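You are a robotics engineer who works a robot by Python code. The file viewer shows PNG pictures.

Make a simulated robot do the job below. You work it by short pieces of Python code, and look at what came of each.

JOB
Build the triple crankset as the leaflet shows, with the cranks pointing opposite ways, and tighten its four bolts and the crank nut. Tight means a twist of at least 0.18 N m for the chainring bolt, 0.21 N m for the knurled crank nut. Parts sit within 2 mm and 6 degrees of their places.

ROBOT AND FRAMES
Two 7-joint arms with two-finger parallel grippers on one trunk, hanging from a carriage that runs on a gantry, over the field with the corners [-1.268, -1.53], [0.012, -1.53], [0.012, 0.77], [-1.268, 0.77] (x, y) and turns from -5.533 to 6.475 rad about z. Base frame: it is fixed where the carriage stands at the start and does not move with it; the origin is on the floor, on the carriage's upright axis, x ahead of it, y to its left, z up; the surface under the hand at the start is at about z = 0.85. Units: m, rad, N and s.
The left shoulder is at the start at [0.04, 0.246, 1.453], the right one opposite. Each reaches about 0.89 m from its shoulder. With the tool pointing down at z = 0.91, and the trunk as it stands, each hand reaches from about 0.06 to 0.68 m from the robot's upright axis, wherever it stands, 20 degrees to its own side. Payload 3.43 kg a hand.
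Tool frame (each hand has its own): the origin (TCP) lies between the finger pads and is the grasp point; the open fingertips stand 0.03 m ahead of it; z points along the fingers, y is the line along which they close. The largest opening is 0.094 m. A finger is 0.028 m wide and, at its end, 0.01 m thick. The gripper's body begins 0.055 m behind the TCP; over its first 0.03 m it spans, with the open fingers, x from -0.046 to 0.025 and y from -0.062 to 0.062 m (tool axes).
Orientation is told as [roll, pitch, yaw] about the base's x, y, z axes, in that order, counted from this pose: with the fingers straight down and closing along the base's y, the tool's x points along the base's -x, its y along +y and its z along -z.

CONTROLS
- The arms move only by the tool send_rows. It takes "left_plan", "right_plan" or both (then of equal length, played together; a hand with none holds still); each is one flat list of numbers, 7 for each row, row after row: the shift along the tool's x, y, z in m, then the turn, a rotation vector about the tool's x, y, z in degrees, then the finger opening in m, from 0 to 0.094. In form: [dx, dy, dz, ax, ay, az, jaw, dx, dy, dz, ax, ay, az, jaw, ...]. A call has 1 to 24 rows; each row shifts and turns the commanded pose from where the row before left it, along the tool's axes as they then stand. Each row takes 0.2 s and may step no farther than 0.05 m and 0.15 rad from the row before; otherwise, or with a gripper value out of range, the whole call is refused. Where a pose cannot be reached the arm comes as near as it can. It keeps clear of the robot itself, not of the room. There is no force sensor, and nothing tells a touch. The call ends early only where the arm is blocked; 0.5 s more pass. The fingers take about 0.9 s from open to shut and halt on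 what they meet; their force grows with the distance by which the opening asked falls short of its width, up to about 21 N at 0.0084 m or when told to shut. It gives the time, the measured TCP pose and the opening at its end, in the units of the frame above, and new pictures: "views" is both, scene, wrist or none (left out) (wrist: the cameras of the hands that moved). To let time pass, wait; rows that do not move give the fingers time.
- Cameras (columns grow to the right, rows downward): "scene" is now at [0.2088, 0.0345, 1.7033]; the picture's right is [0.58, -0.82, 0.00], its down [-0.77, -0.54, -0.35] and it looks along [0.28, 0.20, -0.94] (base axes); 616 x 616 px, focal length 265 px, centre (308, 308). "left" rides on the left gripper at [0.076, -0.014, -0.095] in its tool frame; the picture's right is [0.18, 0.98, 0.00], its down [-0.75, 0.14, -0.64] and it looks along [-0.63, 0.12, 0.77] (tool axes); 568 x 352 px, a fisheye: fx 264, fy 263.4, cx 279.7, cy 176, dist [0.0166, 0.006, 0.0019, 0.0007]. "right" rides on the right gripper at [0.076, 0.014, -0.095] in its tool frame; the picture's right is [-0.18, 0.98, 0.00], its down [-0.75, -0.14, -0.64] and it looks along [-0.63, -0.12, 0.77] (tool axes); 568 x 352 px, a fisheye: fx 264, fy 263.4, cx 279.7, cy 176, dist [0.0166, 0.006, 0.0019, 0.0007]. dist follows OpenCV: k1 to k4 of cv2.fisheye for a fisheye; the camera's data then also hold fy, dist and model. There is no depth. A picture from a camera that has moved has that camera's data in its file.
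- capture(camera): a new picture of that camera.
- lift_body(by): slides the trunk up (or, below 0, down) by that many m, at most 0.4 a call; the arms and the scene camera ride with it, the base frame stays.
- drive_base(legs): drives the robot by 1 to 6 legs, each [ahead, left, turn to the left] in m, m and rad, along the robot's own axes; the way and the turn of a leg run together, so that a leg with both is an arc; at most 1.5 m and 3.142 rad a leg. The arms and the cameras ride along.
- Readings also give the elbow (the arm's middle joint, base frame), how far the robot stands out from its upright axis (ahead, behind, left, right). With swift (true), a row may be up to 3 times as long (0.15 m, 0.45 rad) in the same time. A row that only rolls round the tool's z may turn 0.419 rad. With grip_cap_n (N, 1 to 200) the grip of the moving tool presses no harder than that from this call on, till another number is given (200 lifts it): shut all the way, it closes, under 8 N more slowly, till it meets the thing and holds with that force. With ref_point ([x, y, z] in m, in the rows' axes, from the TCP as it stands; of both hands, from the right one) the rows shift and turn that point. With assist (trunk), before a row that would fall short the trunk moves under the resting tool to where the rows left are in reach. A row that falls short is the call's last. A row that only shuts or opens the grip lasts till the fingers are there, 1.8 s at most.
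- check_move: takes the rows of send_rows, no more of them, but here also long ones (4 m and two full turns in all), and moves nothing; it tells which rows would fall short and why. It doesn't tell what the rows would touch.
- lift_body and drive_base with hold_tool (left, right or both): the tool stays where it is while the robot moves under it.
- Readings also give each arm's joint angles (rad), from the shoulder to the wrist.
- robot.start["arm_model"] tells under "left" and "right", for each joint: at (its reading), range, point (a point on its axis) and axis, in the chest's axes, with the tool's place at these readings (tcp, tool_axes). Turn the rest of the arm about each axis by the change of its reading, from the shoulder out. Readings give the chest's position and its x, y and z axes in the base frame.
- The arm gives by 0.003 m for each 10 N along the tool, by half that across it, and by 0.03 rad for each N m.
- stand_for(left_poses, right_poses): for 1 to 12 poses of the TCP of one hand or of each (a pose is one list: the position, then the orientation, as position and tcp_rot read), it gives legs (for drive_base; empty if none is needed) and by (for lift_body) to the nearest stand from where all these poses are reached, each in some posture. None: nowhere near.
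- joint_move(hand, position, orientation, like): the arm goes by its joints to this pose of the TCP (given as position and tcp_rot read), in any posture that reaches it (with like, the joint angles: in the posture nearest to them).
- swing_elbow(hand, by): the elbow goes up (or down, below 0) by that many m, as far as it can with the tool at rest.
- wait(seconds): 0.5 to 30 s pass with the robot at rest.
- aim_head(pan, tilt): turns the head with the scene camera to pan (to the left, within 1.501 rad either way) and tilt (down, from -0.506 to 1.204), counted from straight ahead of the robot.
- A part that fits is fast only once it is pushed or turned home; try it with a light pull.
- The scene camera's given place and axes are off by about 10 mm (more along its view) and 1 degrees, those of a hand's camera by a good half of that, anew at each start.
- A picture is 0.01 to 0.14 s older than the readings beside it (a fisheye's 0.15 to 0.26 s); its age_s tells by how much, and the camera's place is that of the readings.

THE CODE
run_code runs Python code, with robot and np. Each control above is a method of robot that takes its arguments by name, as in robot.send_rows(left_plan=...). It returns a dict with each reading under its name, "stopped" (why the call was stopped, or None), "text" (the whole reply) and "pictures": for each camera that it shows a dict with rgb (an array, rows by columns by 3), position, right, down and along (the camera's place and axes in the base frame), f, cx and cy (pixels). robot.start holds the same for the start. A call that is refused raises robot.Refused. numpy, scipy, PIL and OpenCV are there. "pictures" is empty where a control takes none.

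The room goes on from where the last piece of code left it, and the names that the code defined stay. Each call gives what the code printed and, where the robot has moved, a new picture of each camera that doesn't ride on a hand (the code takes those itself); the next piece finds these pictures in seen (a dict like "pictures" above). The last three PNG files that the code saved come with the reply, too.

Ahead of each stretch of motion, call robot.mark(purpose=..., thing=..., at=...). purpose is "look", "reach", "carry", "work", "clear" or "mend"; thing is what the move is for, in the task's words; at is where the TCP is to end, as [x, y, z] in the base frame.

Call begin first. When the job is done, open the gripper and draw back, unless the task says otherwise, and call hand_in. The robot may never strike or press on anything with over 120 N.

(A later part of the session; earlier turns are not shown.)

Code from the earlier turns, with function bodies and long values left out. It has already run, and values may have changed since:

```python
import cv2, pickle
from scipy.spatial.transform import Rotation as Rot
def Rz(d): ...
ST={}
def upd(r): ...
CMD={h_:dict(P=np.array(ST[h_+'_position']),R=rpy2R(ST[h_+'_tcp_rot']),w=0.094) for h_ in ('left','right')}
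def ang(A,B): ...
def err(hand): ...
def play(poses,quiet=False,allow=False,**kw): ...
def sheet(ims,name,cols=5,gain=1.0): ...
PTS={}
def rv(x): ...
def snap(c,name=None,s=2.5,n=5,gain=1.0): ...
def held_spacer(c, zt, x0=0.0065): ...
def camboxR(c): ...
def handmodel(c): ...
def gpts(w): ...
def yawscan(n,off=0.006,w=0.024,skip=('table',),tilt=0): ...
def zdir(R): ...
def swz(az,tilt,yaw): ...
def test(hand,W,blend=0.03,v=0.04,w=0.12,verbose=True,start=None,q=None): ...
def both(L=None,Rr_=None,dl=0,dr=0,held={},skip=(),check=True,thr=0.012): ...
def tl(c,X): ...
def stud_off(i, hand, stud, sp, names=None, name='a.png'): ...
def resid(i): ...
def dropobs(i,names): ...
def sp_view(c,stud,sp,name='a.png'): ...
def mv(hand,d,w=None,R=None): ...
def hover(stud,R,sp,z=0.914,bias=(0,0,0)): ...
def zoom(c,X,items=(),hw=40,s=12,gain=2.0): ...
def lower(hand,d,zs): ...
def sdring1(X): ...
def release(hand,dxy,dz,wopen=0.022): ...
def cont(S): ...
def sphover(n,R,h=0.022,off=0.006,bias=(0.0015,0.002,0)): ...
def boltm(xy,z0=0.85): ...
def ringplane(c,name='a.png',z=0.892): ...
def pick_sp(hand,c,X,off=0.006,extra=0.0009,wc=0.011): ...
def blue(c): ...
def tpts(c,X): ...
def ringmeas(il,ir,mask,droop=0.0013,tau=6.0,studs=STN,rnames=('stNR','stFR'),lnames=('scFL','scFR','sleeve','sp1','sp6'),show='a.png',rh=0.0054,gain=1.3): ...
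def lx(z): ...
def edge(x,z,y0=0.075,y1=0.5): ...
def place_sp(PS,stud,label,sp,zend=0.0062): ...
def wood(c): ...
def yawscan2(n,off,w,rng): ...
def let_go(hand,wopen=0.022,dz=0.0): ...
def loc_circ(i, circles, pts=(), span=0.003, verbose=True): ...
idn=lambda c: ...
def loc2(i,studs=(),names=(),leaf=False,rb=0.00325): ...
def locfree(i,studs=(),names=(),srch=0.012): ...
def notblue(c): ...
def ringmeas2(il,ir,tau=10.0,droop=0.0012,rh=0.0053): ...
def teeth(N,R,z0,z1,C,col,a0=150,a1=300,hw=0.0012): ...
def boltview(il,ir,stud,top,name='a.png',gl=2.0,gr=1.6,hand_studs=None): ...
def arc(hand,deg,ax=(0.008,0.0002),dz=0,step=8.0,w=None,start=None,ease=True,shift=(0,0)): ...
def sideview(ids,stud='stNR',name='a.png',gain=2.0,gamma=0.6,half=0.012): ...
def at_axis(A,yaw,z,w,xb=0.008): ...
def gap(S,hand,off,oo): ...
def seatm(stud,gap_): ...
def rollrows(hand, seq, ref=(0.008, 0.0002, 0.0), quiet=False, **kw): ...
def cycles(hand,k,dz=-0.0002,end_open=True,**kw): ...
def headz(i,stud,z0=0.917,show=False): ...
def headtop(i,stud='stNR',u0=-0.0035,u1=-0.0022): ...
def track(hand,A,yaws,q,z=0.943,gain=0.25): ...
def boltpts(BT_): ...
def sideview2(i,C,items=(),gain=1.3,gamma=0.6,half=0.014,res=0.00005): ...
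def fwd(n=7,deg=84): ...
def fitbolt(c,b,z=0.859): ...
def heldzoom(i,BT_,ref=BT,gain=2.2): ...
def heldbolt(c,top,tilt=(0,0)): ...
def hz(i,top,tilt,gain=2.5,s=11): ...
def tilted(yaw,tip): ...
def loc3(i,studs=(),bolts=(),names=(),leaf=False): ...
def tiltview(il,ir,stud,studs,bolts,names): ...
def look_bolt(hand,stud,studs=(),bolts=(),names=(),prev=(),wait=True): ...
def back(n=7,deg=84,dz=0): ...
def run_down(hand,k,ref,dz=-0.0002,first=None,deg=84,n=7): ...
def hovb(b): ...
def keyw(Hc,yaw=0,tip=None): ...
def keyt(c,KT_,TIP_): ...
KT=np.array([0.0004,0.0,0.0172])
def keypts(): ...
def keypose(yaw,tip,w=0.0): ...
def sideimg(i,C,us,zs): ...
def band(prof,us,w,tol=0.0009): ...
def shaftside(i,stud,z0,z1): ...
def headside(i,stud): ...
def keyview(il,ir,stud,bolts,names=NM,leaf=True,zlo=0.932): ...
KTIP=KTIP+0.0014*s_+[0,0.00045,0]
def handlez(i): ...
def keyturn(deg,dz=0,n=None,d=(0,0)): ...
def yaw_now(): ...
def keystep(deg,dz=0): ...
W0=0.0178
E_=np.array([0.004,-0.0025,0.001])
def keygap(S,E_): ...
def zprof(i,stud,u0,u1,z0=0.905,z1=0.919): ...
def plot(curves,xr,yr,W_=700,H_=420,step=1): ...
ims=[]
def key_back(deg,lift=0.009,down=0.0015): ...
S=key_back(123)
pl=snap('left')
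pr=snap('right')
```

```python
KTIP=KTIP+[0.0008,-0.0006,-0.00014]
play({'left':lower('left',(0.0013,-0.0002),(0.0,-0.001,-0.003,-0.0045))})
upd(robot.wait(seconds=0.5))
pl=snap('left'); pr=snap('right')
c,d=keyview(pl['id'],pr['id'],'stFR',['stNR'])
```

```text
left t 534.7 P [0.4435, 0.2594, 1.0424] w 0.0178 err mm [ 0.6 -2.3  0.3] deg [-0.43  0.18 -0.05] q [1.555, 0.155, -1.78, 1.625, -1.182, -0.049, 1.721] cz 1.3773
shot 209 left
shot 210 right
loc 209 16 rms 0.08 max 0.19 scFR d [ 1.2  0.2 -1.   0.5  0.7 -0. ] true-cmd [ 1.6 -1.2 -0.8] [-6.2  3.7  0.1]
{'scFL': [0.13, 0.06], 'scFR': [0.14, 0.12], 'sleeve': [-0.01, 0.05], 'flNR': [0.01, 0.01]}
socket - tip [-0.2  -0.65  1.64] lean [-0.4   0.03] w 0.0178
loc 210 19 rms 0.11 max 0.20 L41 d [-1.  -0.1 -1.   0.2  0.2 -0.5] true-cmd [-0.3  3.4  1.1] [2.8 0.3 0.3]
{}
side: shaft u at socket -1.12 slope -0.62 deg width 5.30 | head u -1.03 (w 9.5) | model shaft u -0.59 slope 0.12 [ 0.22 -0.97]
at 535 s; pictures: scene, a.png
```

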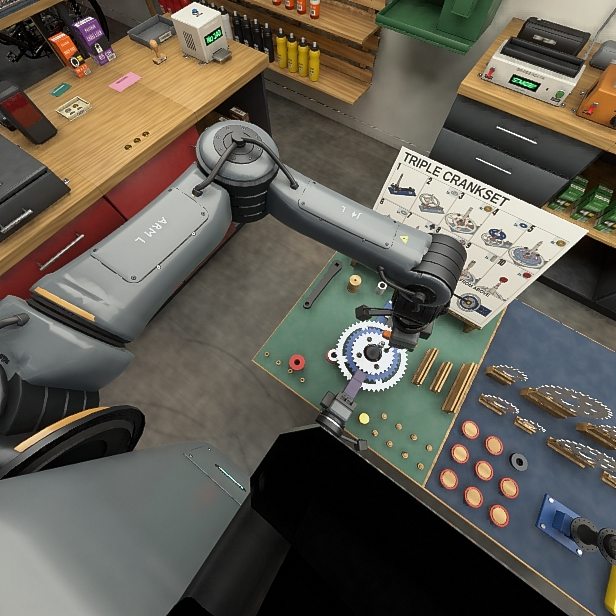

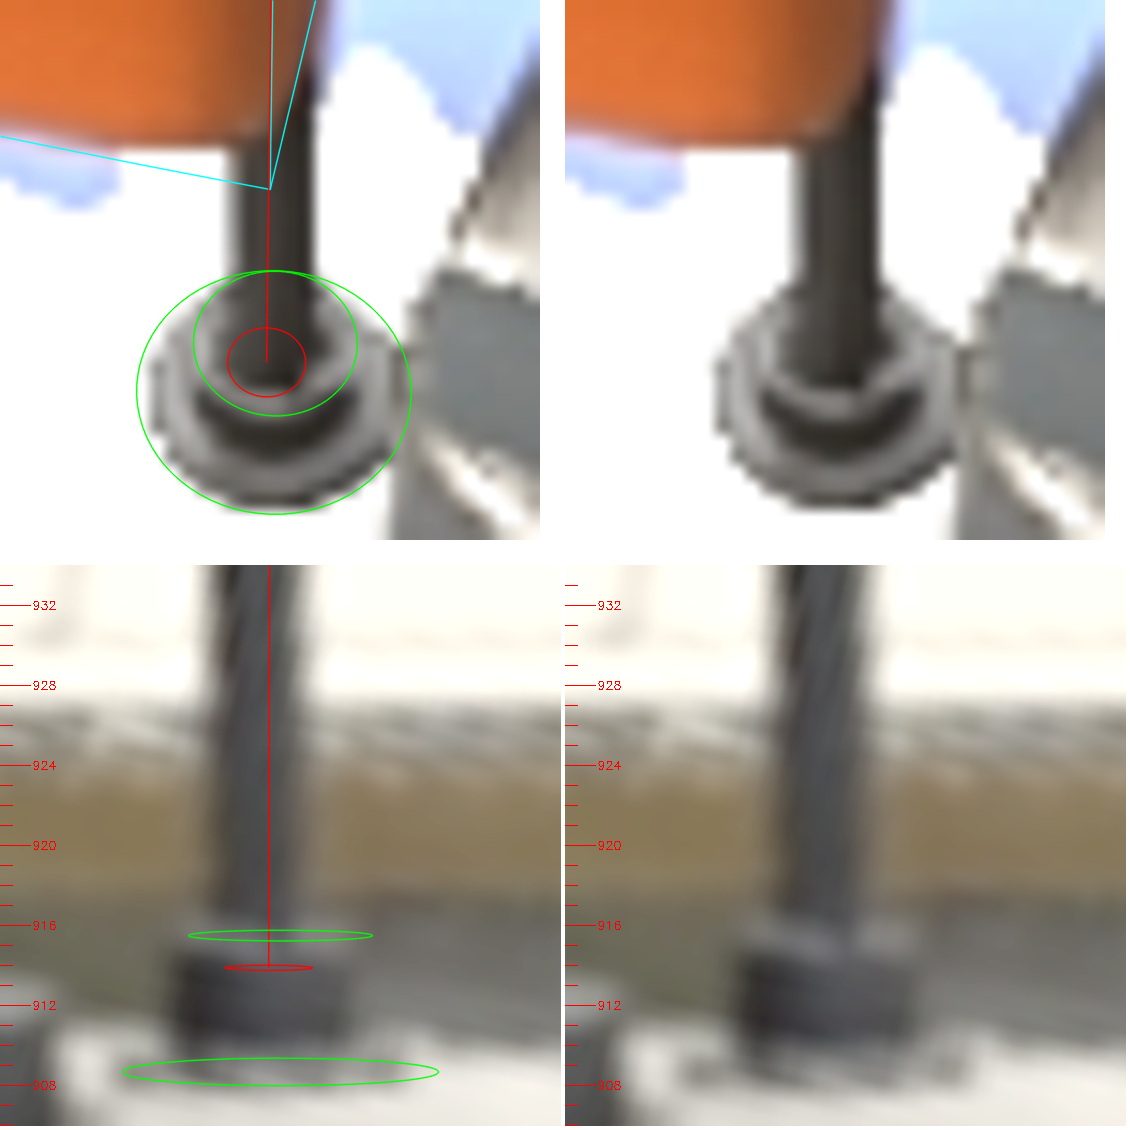

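```python
play({'left':lower('left',(0.0,-0.0002),(-0.0012,-0.0024))},quiet=True)
def tighten(maxdeg,step=15,dz0=0):
    done=0
    while done<maxdeg-1:
        s=min(step,maxdeg-done); w_,ye=keystep(s,dz0 if done==0 else 0); done+=s
        if w_>W0+0.00025 or ye>0.7: break
    return done
print(tighten(123))
upd(robot.wait(seconds=0.5)); print(ST['left_width'],err('left'))
pl=snap('left','l.png',gain=1.2); pr=snap('right')
c,d=keyview(pl['id'],pr['id'],'stFR',['stNR','stFL','stNL'],[],True)
print([handlez(i) for i in (209,pl['id'])])
```

```text
yaw -90 t 536.5 w 17.8 err [ 2.1 -0.7 -0.3] [0.2  0.57 0.35] J7 1.447
yaw -105 t 537.4 w 17.8 err [ 1.5 -0.8 -0.3] [0.24 0.34 0.14] J7 1.199
yaw -120 t 538.2 w 17.8 err [ 2.6 -1.2  1.4] [-0.13  0.4   0.09] J7 0.93
yaw -135 t 539.1 w 17.8 err [ 2.3 -1.1  1.3] [-0.06  0.22  0.28] J7 0.677
yaw -150 t 540.1 w 17.8 err [ 2.4 -0.1  1.3] [-0.38  0.21  0.27] J7 0.421
yaw -165 t 540.9 w 17.8 err [ 2.6 -1.3  0.2] [-0.09  0.12  0.17] J7 0.169
yaw -180 t 541.7 w 17.8 err [ 2.3 -0.8  0.2] [-0.28 -0.09 -0.1 ] J7 -0.052
yaw 165 t 542.8 w 17.8 err [ 2.2 -1.6 -0. ] [-0.2   0.14 -0.12] J7 -0.288
yaw 162 t 543.2 w 17.8 err [ 2.3 -1.8 -0. ] [-0.1   0.24  0.52] J7 -0.326
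123
0.0178 (array([ 2.2017, -1.8024, -0.0082]), array([-0.1354,  0.1318,  0.4062]))
shot 211 left
shot 212 right
loc 211 2 rms 0.07 max 0.10 flNL d [ 0.4 -0.3 -0.4 -0.4 -0.5  0. ] true-cmd [ 2.6 -1.6 -0.8] [-2.2  1.4  7.2]
{'flNL': [0.05, -0.09], 'flFL': [-0.01, 0.01]}
socket - tip [-1.49 -0.55  3.98] lean [ 0.35 -0.18] w 0.0178
loc 212 19 rms 0.11 max 0.24 L41 d [-1.2 -0.1 -0.6  0.3 -0.5 -0.5] true-cmd [0.3 3.5 1.1] [ 2.8 -0.6  0.2]
{}
side: shaft u at socket -0.93 slope -0.40 deg width 5.30 | head u -0.98 (w 9.2) | model shaft u -0.22 slope -0.26 [ 0.22 -0.97]
[(np.float64(36.61), 26.77), (np.float64(34.33), 28.41)]
at 544 s; pictures: scene, l.png, a.png
```

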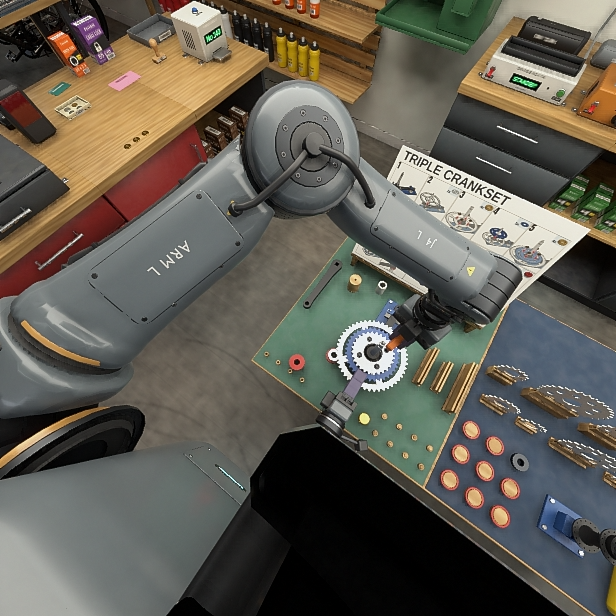

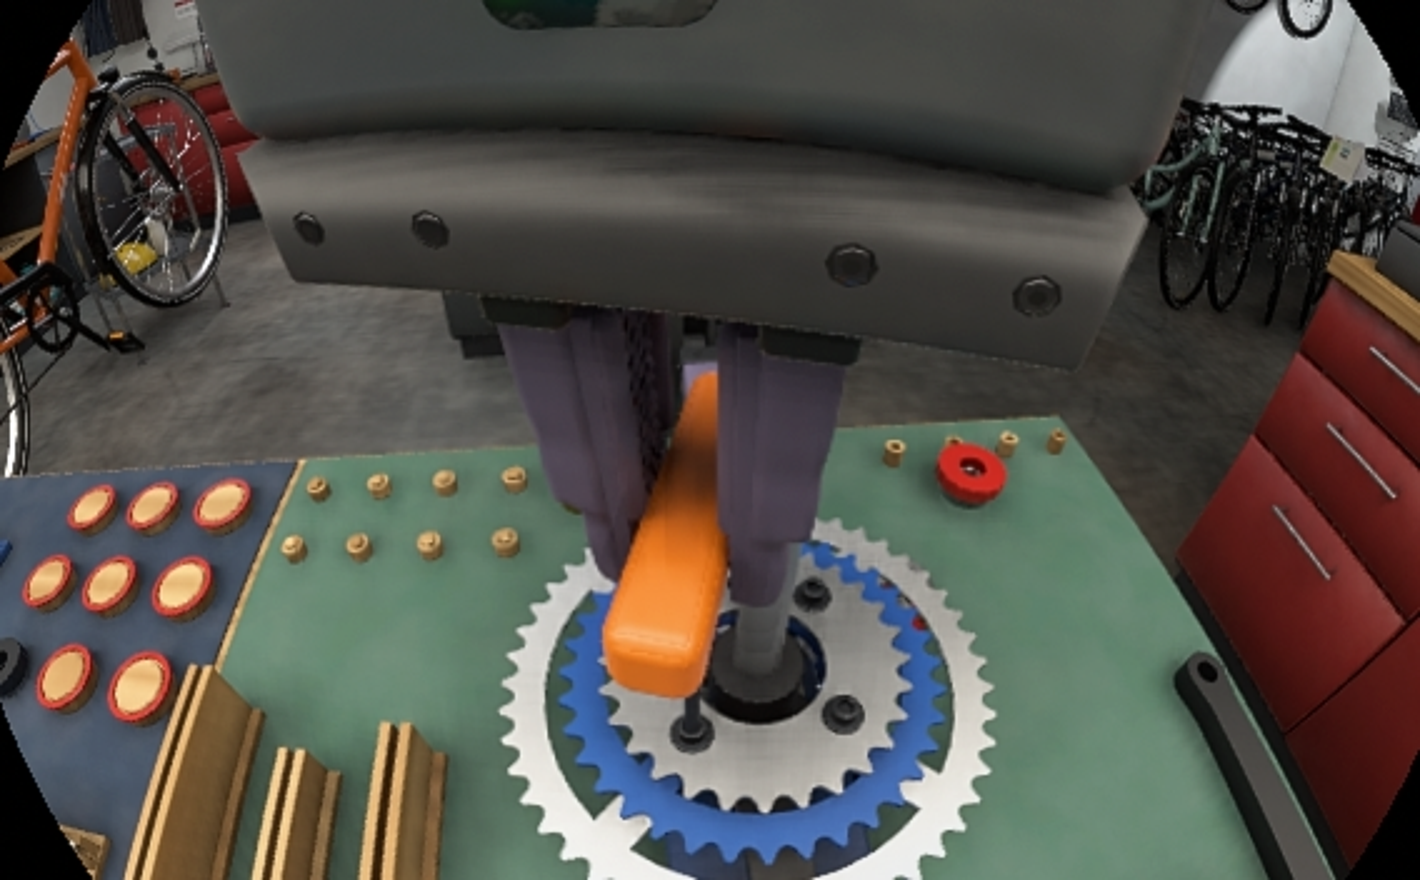

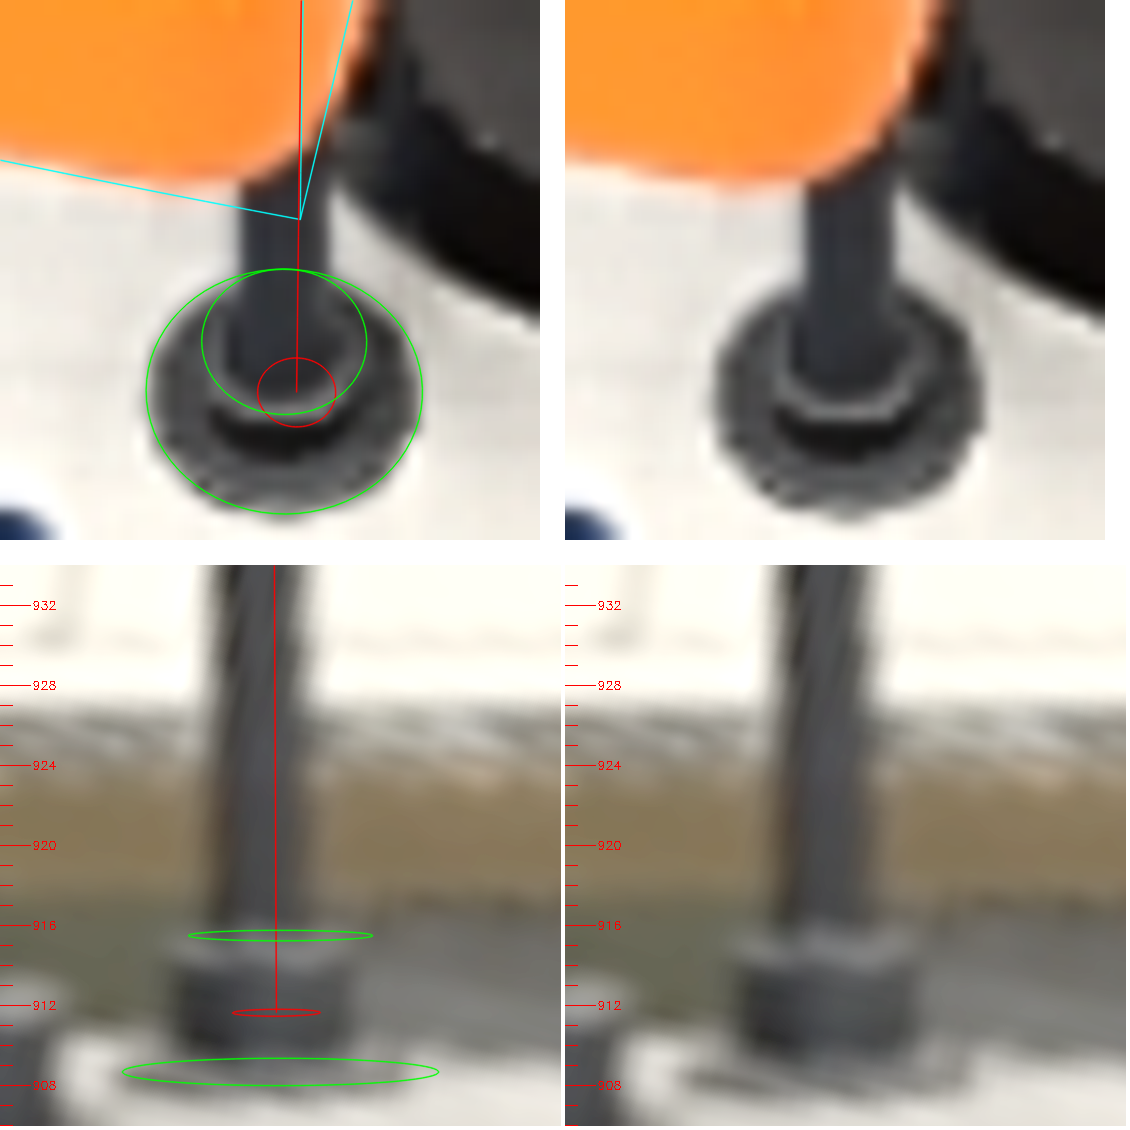

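```python
ims=[]
for s in ('stFR','stNR'):
    for u in ((-0.0048,-0.0035),(0.0042,0.0062)):
        ims.append(plot([(zprof(i,s,*u)[0]*1000,zprof(i,s,*u)[1],'%s %d'%(s,i)) for i in (194,208,210,212)],(905,919),(0,220)))
sheet(ims,'a.png',2)
sheet([sideview2(i,np.r_[PTS['stFR'][:2],0.912],half=0.012,res=0.00005,gamma=0.8) for i in (182,194,208,212)],'b.png',4)
```

```text
at 544 s; pictures: a.png, b.png
```

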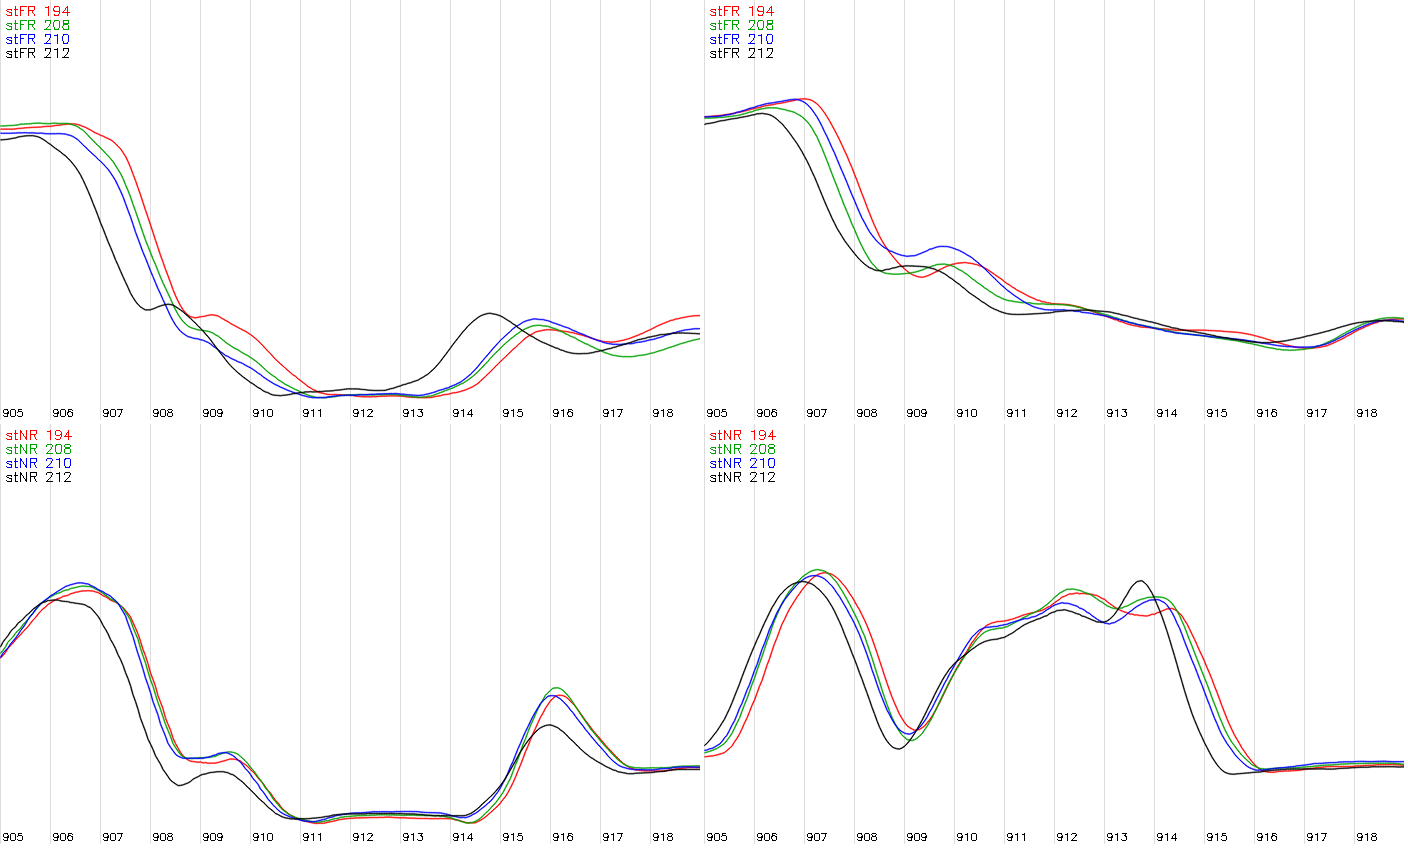

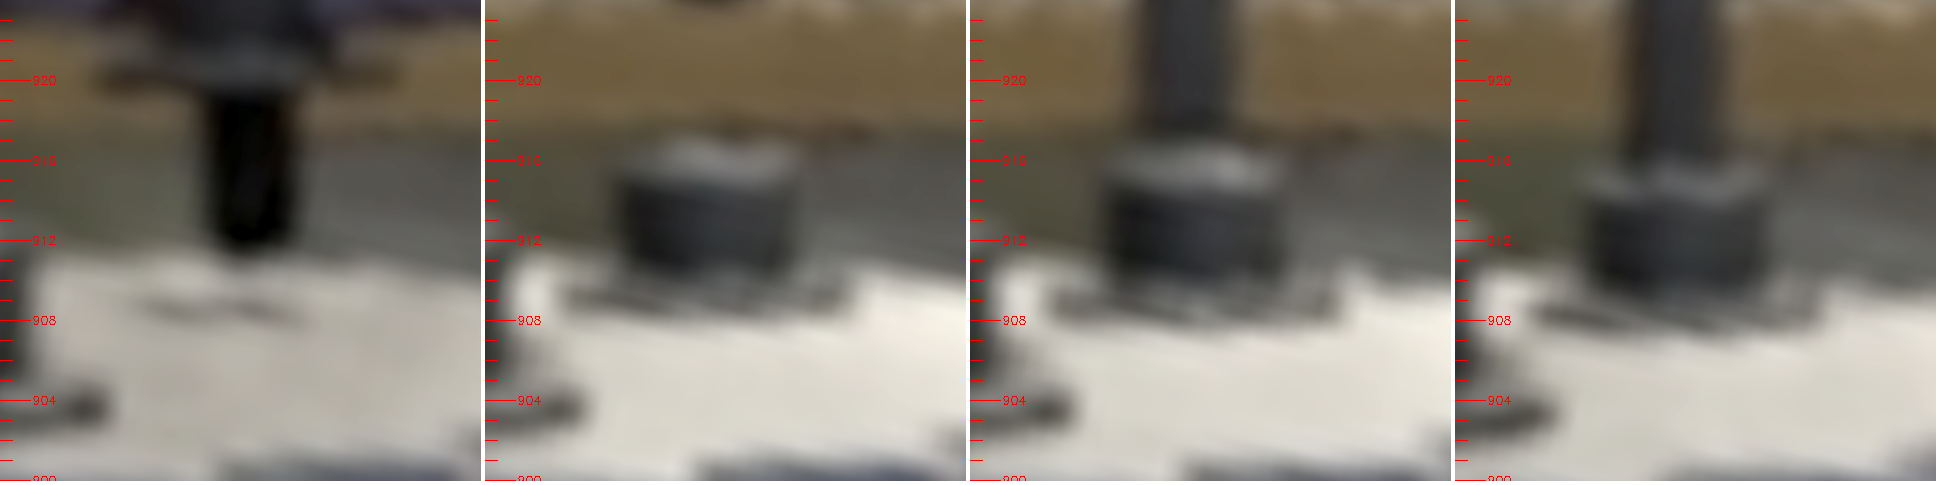

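```python
KTIP=KTIP-np.array([0.0008,-0.0006,-0.00014])
S=key_back(121,lift=0.0095,down=0.0015)
play({'left':S})
upd(robot.wait(seconds=0.5))
pl=snap('left'); pr=snap('right')
c,d=keyview(pl['id'],pr['id'],'stFR',['stNR'])
```

```text
left t 547.4 P [0.4433, 0.2611, 1.0462] w 0.0175 err mm [ 2.  -0.7 -1.5] deg [0.2  0.05 0.28] q [1.583, 0.152, -1.777, 1.635, -1.196, -0.023, 1.709] cz 1.3709
shot 213 left
shot 214 right
loc 213 15 rms 0.06 max 0.11 scFL d [ 0.6 -0.3  0.2 -0.1  0.   0.1] true-cmd [ 1.4 -1.9 -0.9] [3.1 2.7 1.4]
{'scFL': [0.11, 0.01], 'scFR': [0.01, 0.06], 'sleeve': [-0.03, 0.06], 'flNR': [-0.05, 0.03]}
socket - tip [ 0.85 -0.65 -3.85] lean [0.07 0.24] w 0.0175
loc 214 20 rms 0.12 max 0.30 L38 d [-1.1 -0.1 -0.9  0.2  0.1 -0.7] true-cmd [-0.1  3.8  1.1] [2.9 0.1 0. ]
{}
side: shaft u at socket -4.83 slope 0.81 deg width 5.30 | head u -0.88 (w 8.9) | model shaft u -0.84 slope 0.21 [ 0.22 -0.97]
at 548 s; pictures: scene, a.png
```

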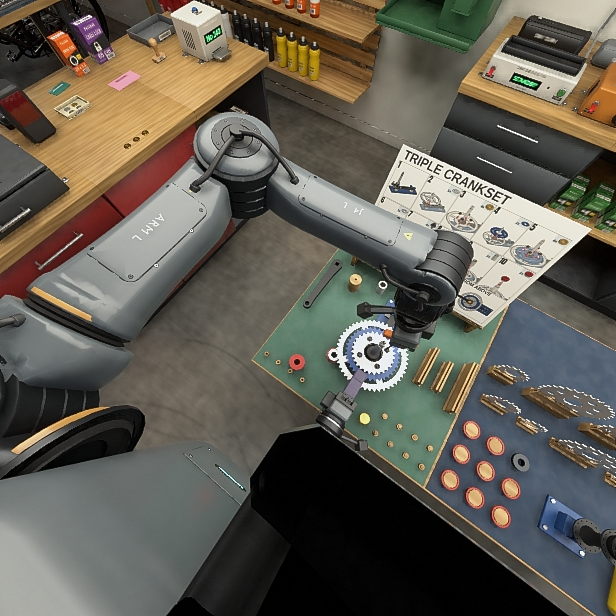

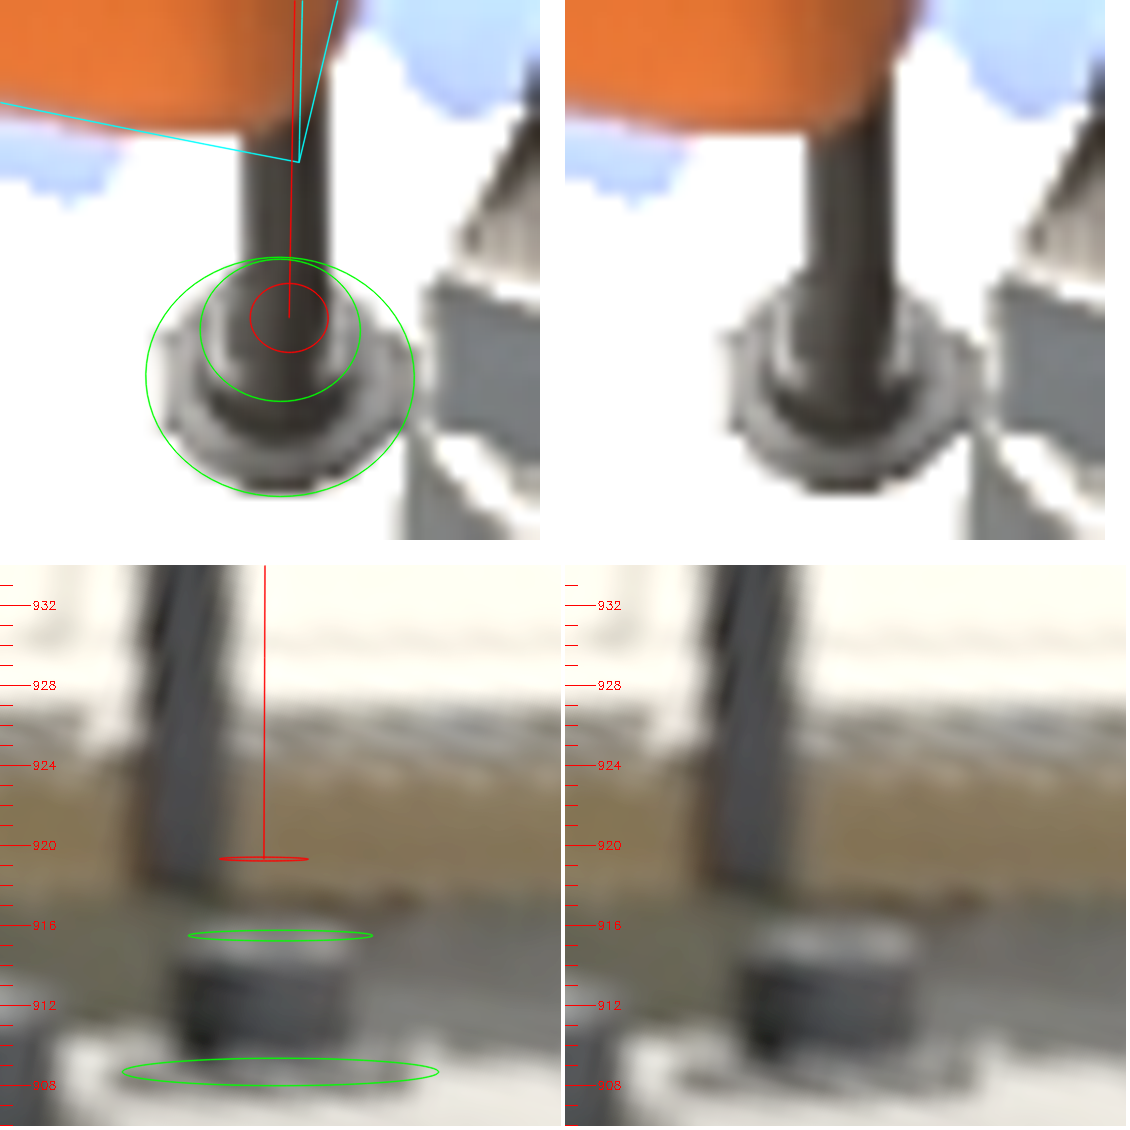

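```python
KTIP=KTIP+c['R'].T@np.array([-0.0004,0.0031,-0.0019]); KT=KT+c['R'].T@np.array([-0.0003,0.0014,-0.0019])
def key_to(c,target,gain=1.0,yaw=None):
    # true tip -> target, the shaft upright
    cm=CMD['left']; tipc=cm['P']+cm['R']@KTIP; tipt=c['P']+c['R']@KTIP
    return keypose(yaw_now() if yaw is None else yaw,tipc+(np.array(target)-tipt)*gain)
G_=key_to(c,np.r_[PTS['stFR'][:2],0.9175],0.9); print(np.round((G_[0]-CMD['left']['P'])*1000,1),np.degrees(ang(G_[1],CMD['left']['R'])))
cm=CMD['left']; mid=((cm['P']+G_[0])/2,cm['R']@rv(Rot.from_matrix(cm['R'].T@G_[1]).as_rotvec()/2),0.0)
play({'left':[mid,G_]})
upd(robot.wait(seconds=0.5))
pl=snap('left'); pr=snap('right')
c,d=keyview(pl['id'],pr['id'],'stFR',['stNR'])
```

```text
[ 1.5 -1.3  0. ] 0.9519106358817241
left t 548.4 P [0.4447, 0.2594, 1.0467] w 0.0175 err mm [ 1.9 -1.1 -1. ] deg [ 0.36  0.15 -0.06] q [1.58, 0.157, -1.775, 1.632, -1.185, -0.019, 1.695] cz 1.3709
shot 215 left
shot 216 right
loc 215 15 rms 0.08 max 0.19 scFL d [ 0.4 -0.7 -0.9  0.3  0.1 -0.8] true-cmd [ 2.6 -0.7 -0.2] [ 6.6  3.4 -0.3]
{'scFL': [0.17, 0.06], 'scFR': [0.06, -0.09], 'sleeve': [-0.02, -0.01], 'flNR': [0.07, 0.08]}
socket - tip [-0.97 -1.99 -2.77] lean [-0.2   0.38] w 0.0175
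loc 216 21 rms 0.20 max 0.76 L40 d [-1.3 -0.2 -0.9  0.3  0.1 -0.6] true-cmd [-0.3  3.7  1.1] [3.  0.1 0.2]
{}
side: shaft u at socket -2.66 slope 0.57 deg width 4.65 | head u -0.98 (w 9.1) | model shaft u -1.74 slope 0.42 [ 0.22 -0.97]
at 549 s; pictures: scene, a.png
```

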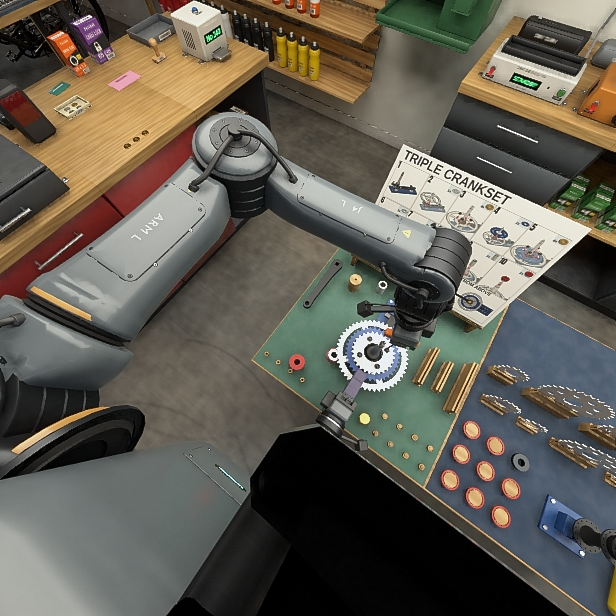

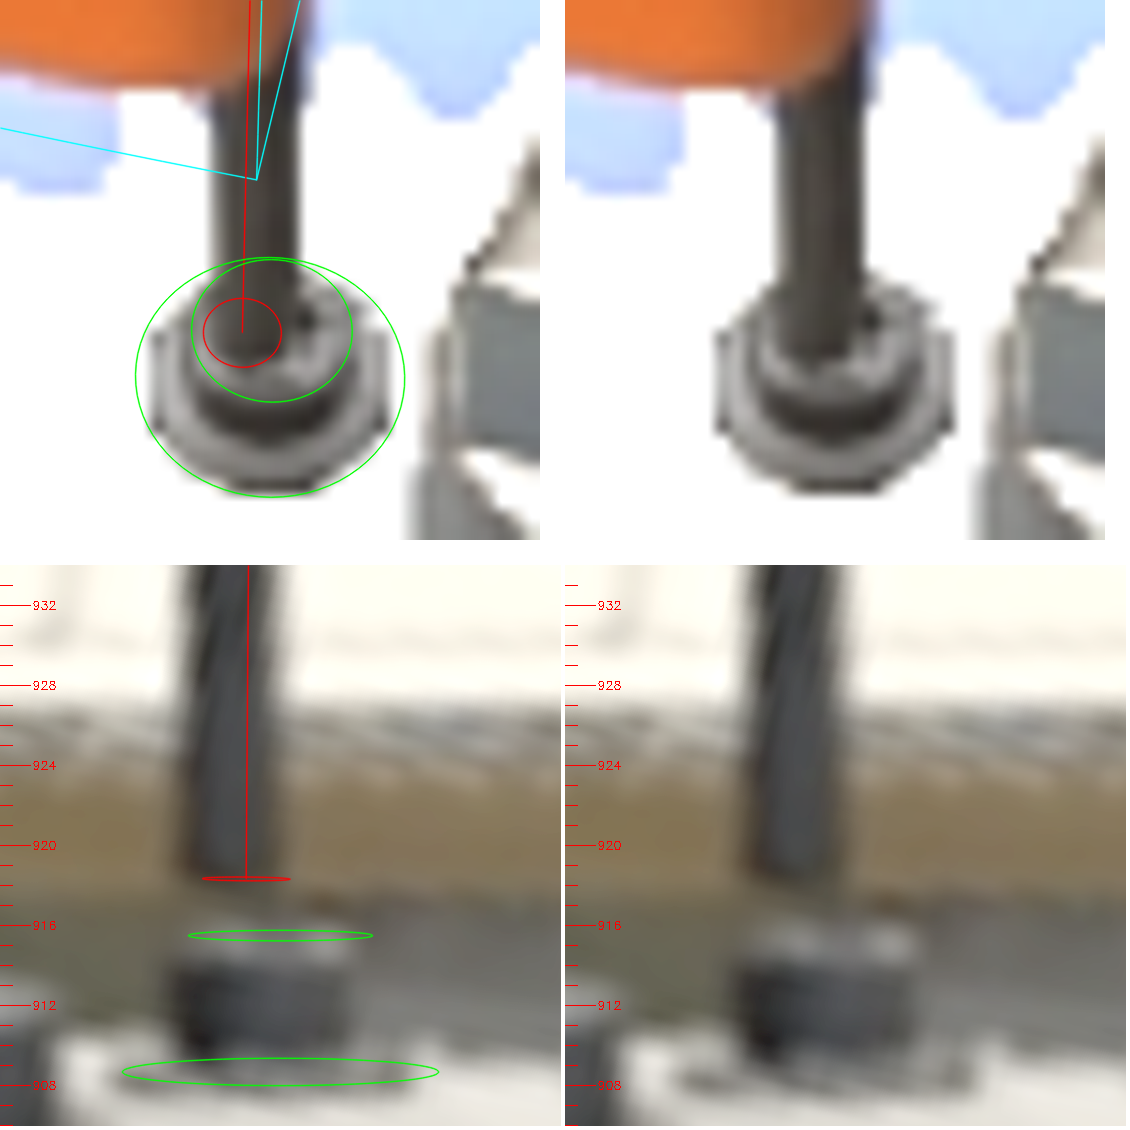

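```python
KTIP=KTIP+[0,-0.0005,0]
play({'left':lower('left',(-0.0005,-0.0018),(-0.0005,-0.0012))})
upd(robot.wait(seconds=0.5))
pl=snap('left'); pr=snap('right')
c,d=keyview(pl['id'],pr['id'],'stFR',['stNR'])
```

```text
left t 549.5 P [0.4446, 0.257, 1.0457] w 0.0175 err mm [ 2.3 -1.7 -0.8] deg [ 0.36  0.15 -0.06] q [1.576, 0.15, -1.775, 1.627, -1.185, -0.023, 1.696] cz 1.3709
shot 217 left
shot 218 right
loc 217 16 rms 0.07 max 0.13 scFL d [ 0.2 -0.1  0.2  0.3  0.1  0.8] true-cmd [ 2.  -1.8 -0.8] [7.  2.7 0.4]
{'scFL': [0.07, 0.11], 'scFR': [0.12, 0.03], 'sleeve': [-0.03, 0.02], 'flNR': [-0.09, 0.05]}
socket - tip [ 0.48  0.97 -0.89] lean [-0.41  0.34] w 0.0175
loc 218 20 rms 0.12 max 0.26 L10 d [-1.2 -0.2 -0.9  0.3  0.  -0.5] true-cmd [-0.2  3.7  1.1] [2.9 0.  0.2]
{}
side: shaft u at socket 0.03 slope 0.40 deg width 5.35 | head u -1.05 (w 9.0) | model shaft u 0.83 slope 0.43 [ 0.22 -0.97]
at 550 s; pictures: scene, a.png
```

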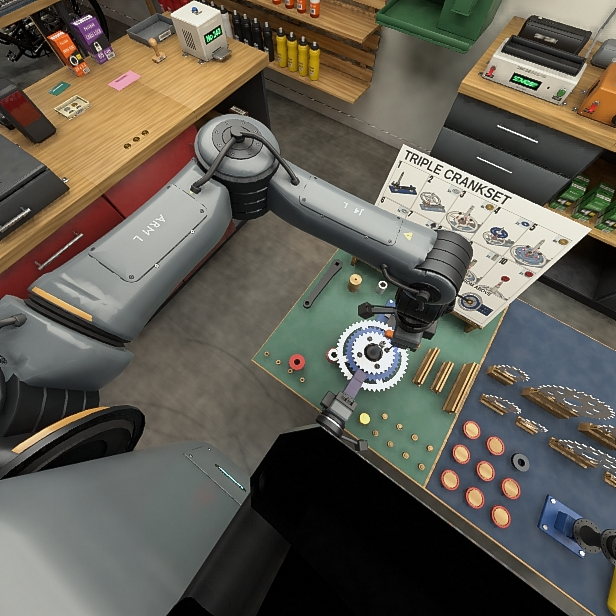

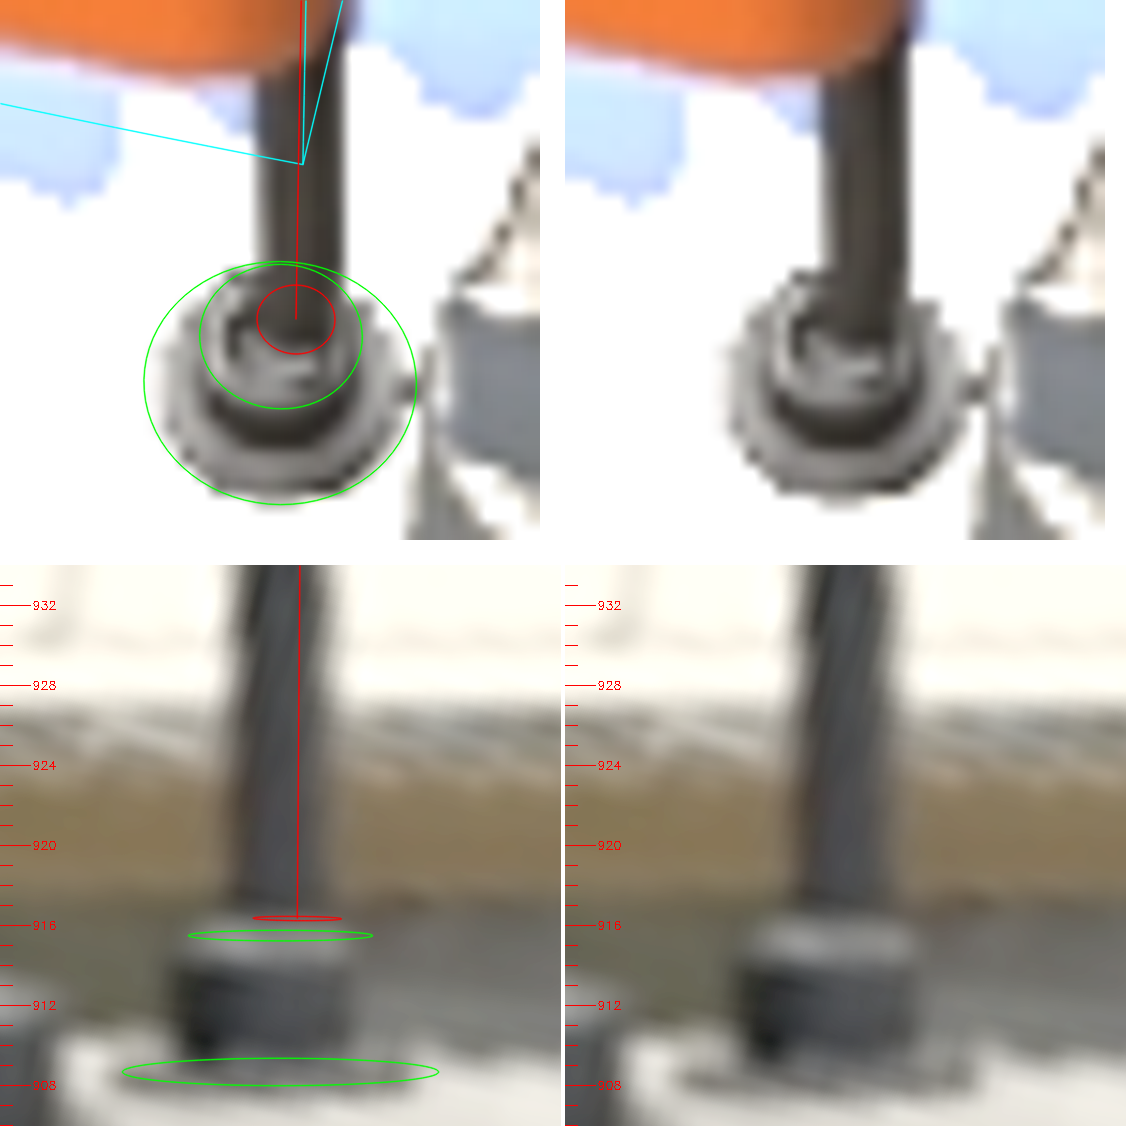

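```python
play({'left':lower('left',(0.0006,0.0009),(0.0,-0.001,-0.0028,-0.0042))})
upd(robot.wait(seconds=0.5))
pl=snap('left'); pr=snap('right')
c,d=keyview(pl['id'],pr['id'],'stFR',['stNR'])
```

```text
left t 551.2 P [0.4441, 0.2581, 1.0439] w 0.0175 err mm [ 1.2 -1.5  1.6] deg [ 0.6  -0.14  0.12] q [1.571, 0.15, -1.778, 1.628, -1.182, -0.031, 1.696] cz 1.3709
shot 219 left
shot 220 right
loc 219 16 rms 0.07 max 0.13 L34 d [ 0.8 -0.3 -0.6 -0.1 -0.1 -0.6] true-cmd [ 1.3 -2.1 -0.2] [ 9.3 -2.8  1.4]
{'scFL': [0.03, 0.05], 'scFR': [0.0, 0.08], 'sleeve': [-0.07, 0.03], 'flNR': [0.05, -0.01]}
socket - tip [-0.07  0.04  2.62] lean [-0.09  0.48] w 0.0175
loc 220 20 rms 0.12 max 0.24 L10 d [-1.3 -0.2 -0.9  0.2  0.  -0.5] true-cmd [0.1 3.8 1.2] [ 2.9 -0.1  0.2]
{}
side: shaft u at socket -1.00 slope 0.53 deg width 5.30 | head u -0.93 (w 9.0) | model shaft u 0.08 slope 0.49 [ 0.22 -0.97]
at 552 s; pictures: scene, a.png
```

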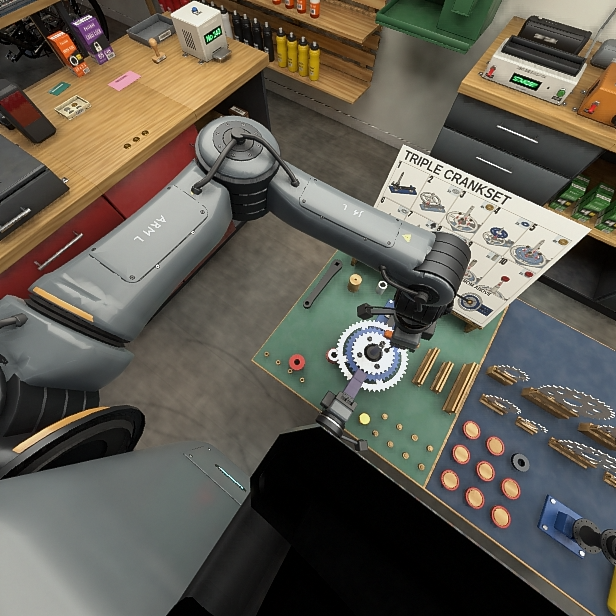

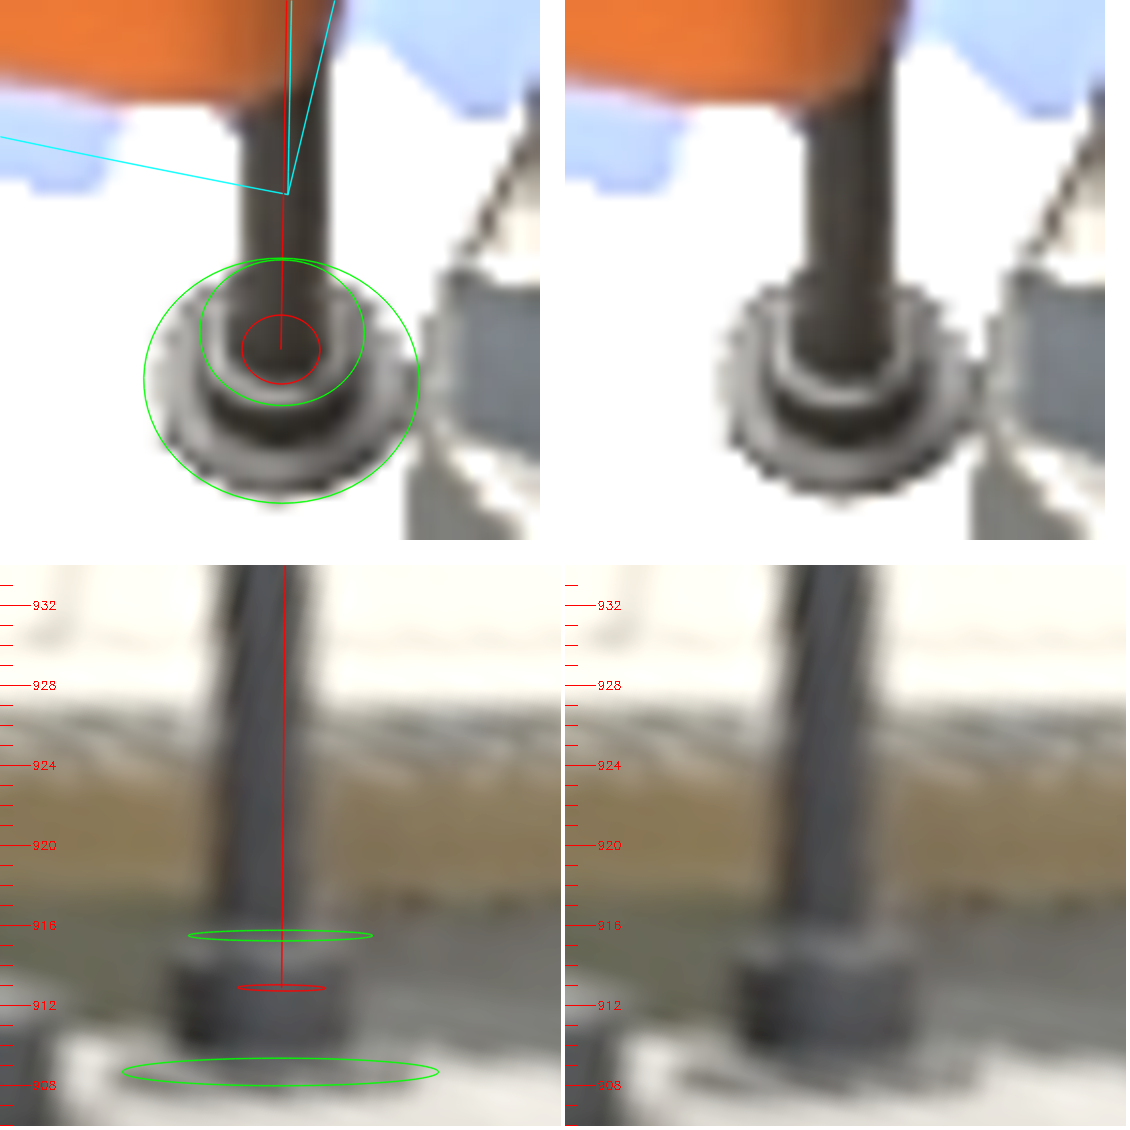

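```python
W0=0.0175
play({'left':lower('left',(0.0,0.0),(-0.0012,))},quiet=True)
print(tighten(120,12))
upd(robot.wait(seconds=0.5)); print(ST['left_width'],err('left'))
pl=snap('left','l.png',gain=1.2); pr=snap('right')
c,d=keyview(pl['id'],pr['id'],'stFR',['stNR','stFL','stNL'],[],True)
print([handlez(i) for i in (219,pl['id'])])
```

```text
yaw -89 t 552.8 w 17.5 err [ 1.1  0.3 -0.2] [ 0.39 -0.04  0.28] J7 1.482
yaw -101 t 553.7 w 17.5 err [ 0.4 -0.7  1.8] [-0.05  0.14 -0.02] J7 1.257
yaw -113 t 554.5 w 17.5 err [ 0.6 -0.7  1.4] [0.14 0.08 0.07] J7 1.047
yaw -125 t 555.4 w 17.5 err [ 1.2 -1.   1.4] [0.22 0.14 0.07] J7 0.852
yaw -137 t 556.1 w 17.5 err [ 0.6 -0.5  1.4] [ 0.03 -0.1   0.15] J7 0.648
yaw -149 t 556.8 w 17.5 err [ 1.2 -0.5  1.4] [0.06 0.25 0.3 ] J7 0.443
yaw -161 t 557.5 w 17.5 err [ 1.2 -0.1  1.3] [0.02 0.15 0.35] J7 0.243
yaw -173 t 558.3 w 17.5 err [0.9 0.  1.3] [-0.16 -0.    0.19] J7 0.049
yaw 175 t 559.1 w 17.5 err [ 1.9 -0.4  0.5] [0.2  0.23 0.42] J7 -0.138
yaw 163 t 559.9 w 17.5 err [ 1.9 -0.2  0.4] [0.03 0.25 0.38] J7 -0.321
120
0.0175 (array([ 1.9416, -0.1818,  0.3529]), array([-0.0263,  0.2634,  0.3902]))
shot 221 left
shot 222 right
loc 221 2 rms 0.13 max 0.17 flNL d [ 0.5  0.1 -0.4 -0.  -0.6  0. ] true-cmd [ 1.7 -0.6  0.1] [-0.3  3.3  6.2]
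{'flNL': [0.06, -0.15], 'flFL': [-0.06, 0.06]}
socket - tip [ 0.26 -0.19  3.54] lean [-0.12  0.23] w 0.0175
loc 222 20 rms 0.12 max 0.26 L10 d [-1.3 -0.2 -0.9  0.3  0.  -0.5] true-cmd [-0.1  3.7  1.2] [ 3.  -0.   0.2]
{}
side: shaft u at socket -1.09 slope -0.06 deg width 5.25 | head u -1.00 (w 9.0) | model shaft u -0.22 slope 0.25 [ 0.22 -0.97]
[(np.float64(37.87), 26.95), (np.float64(35.24), 28.66)]
at 560 s; pictures: scene, l.png, a.png
```

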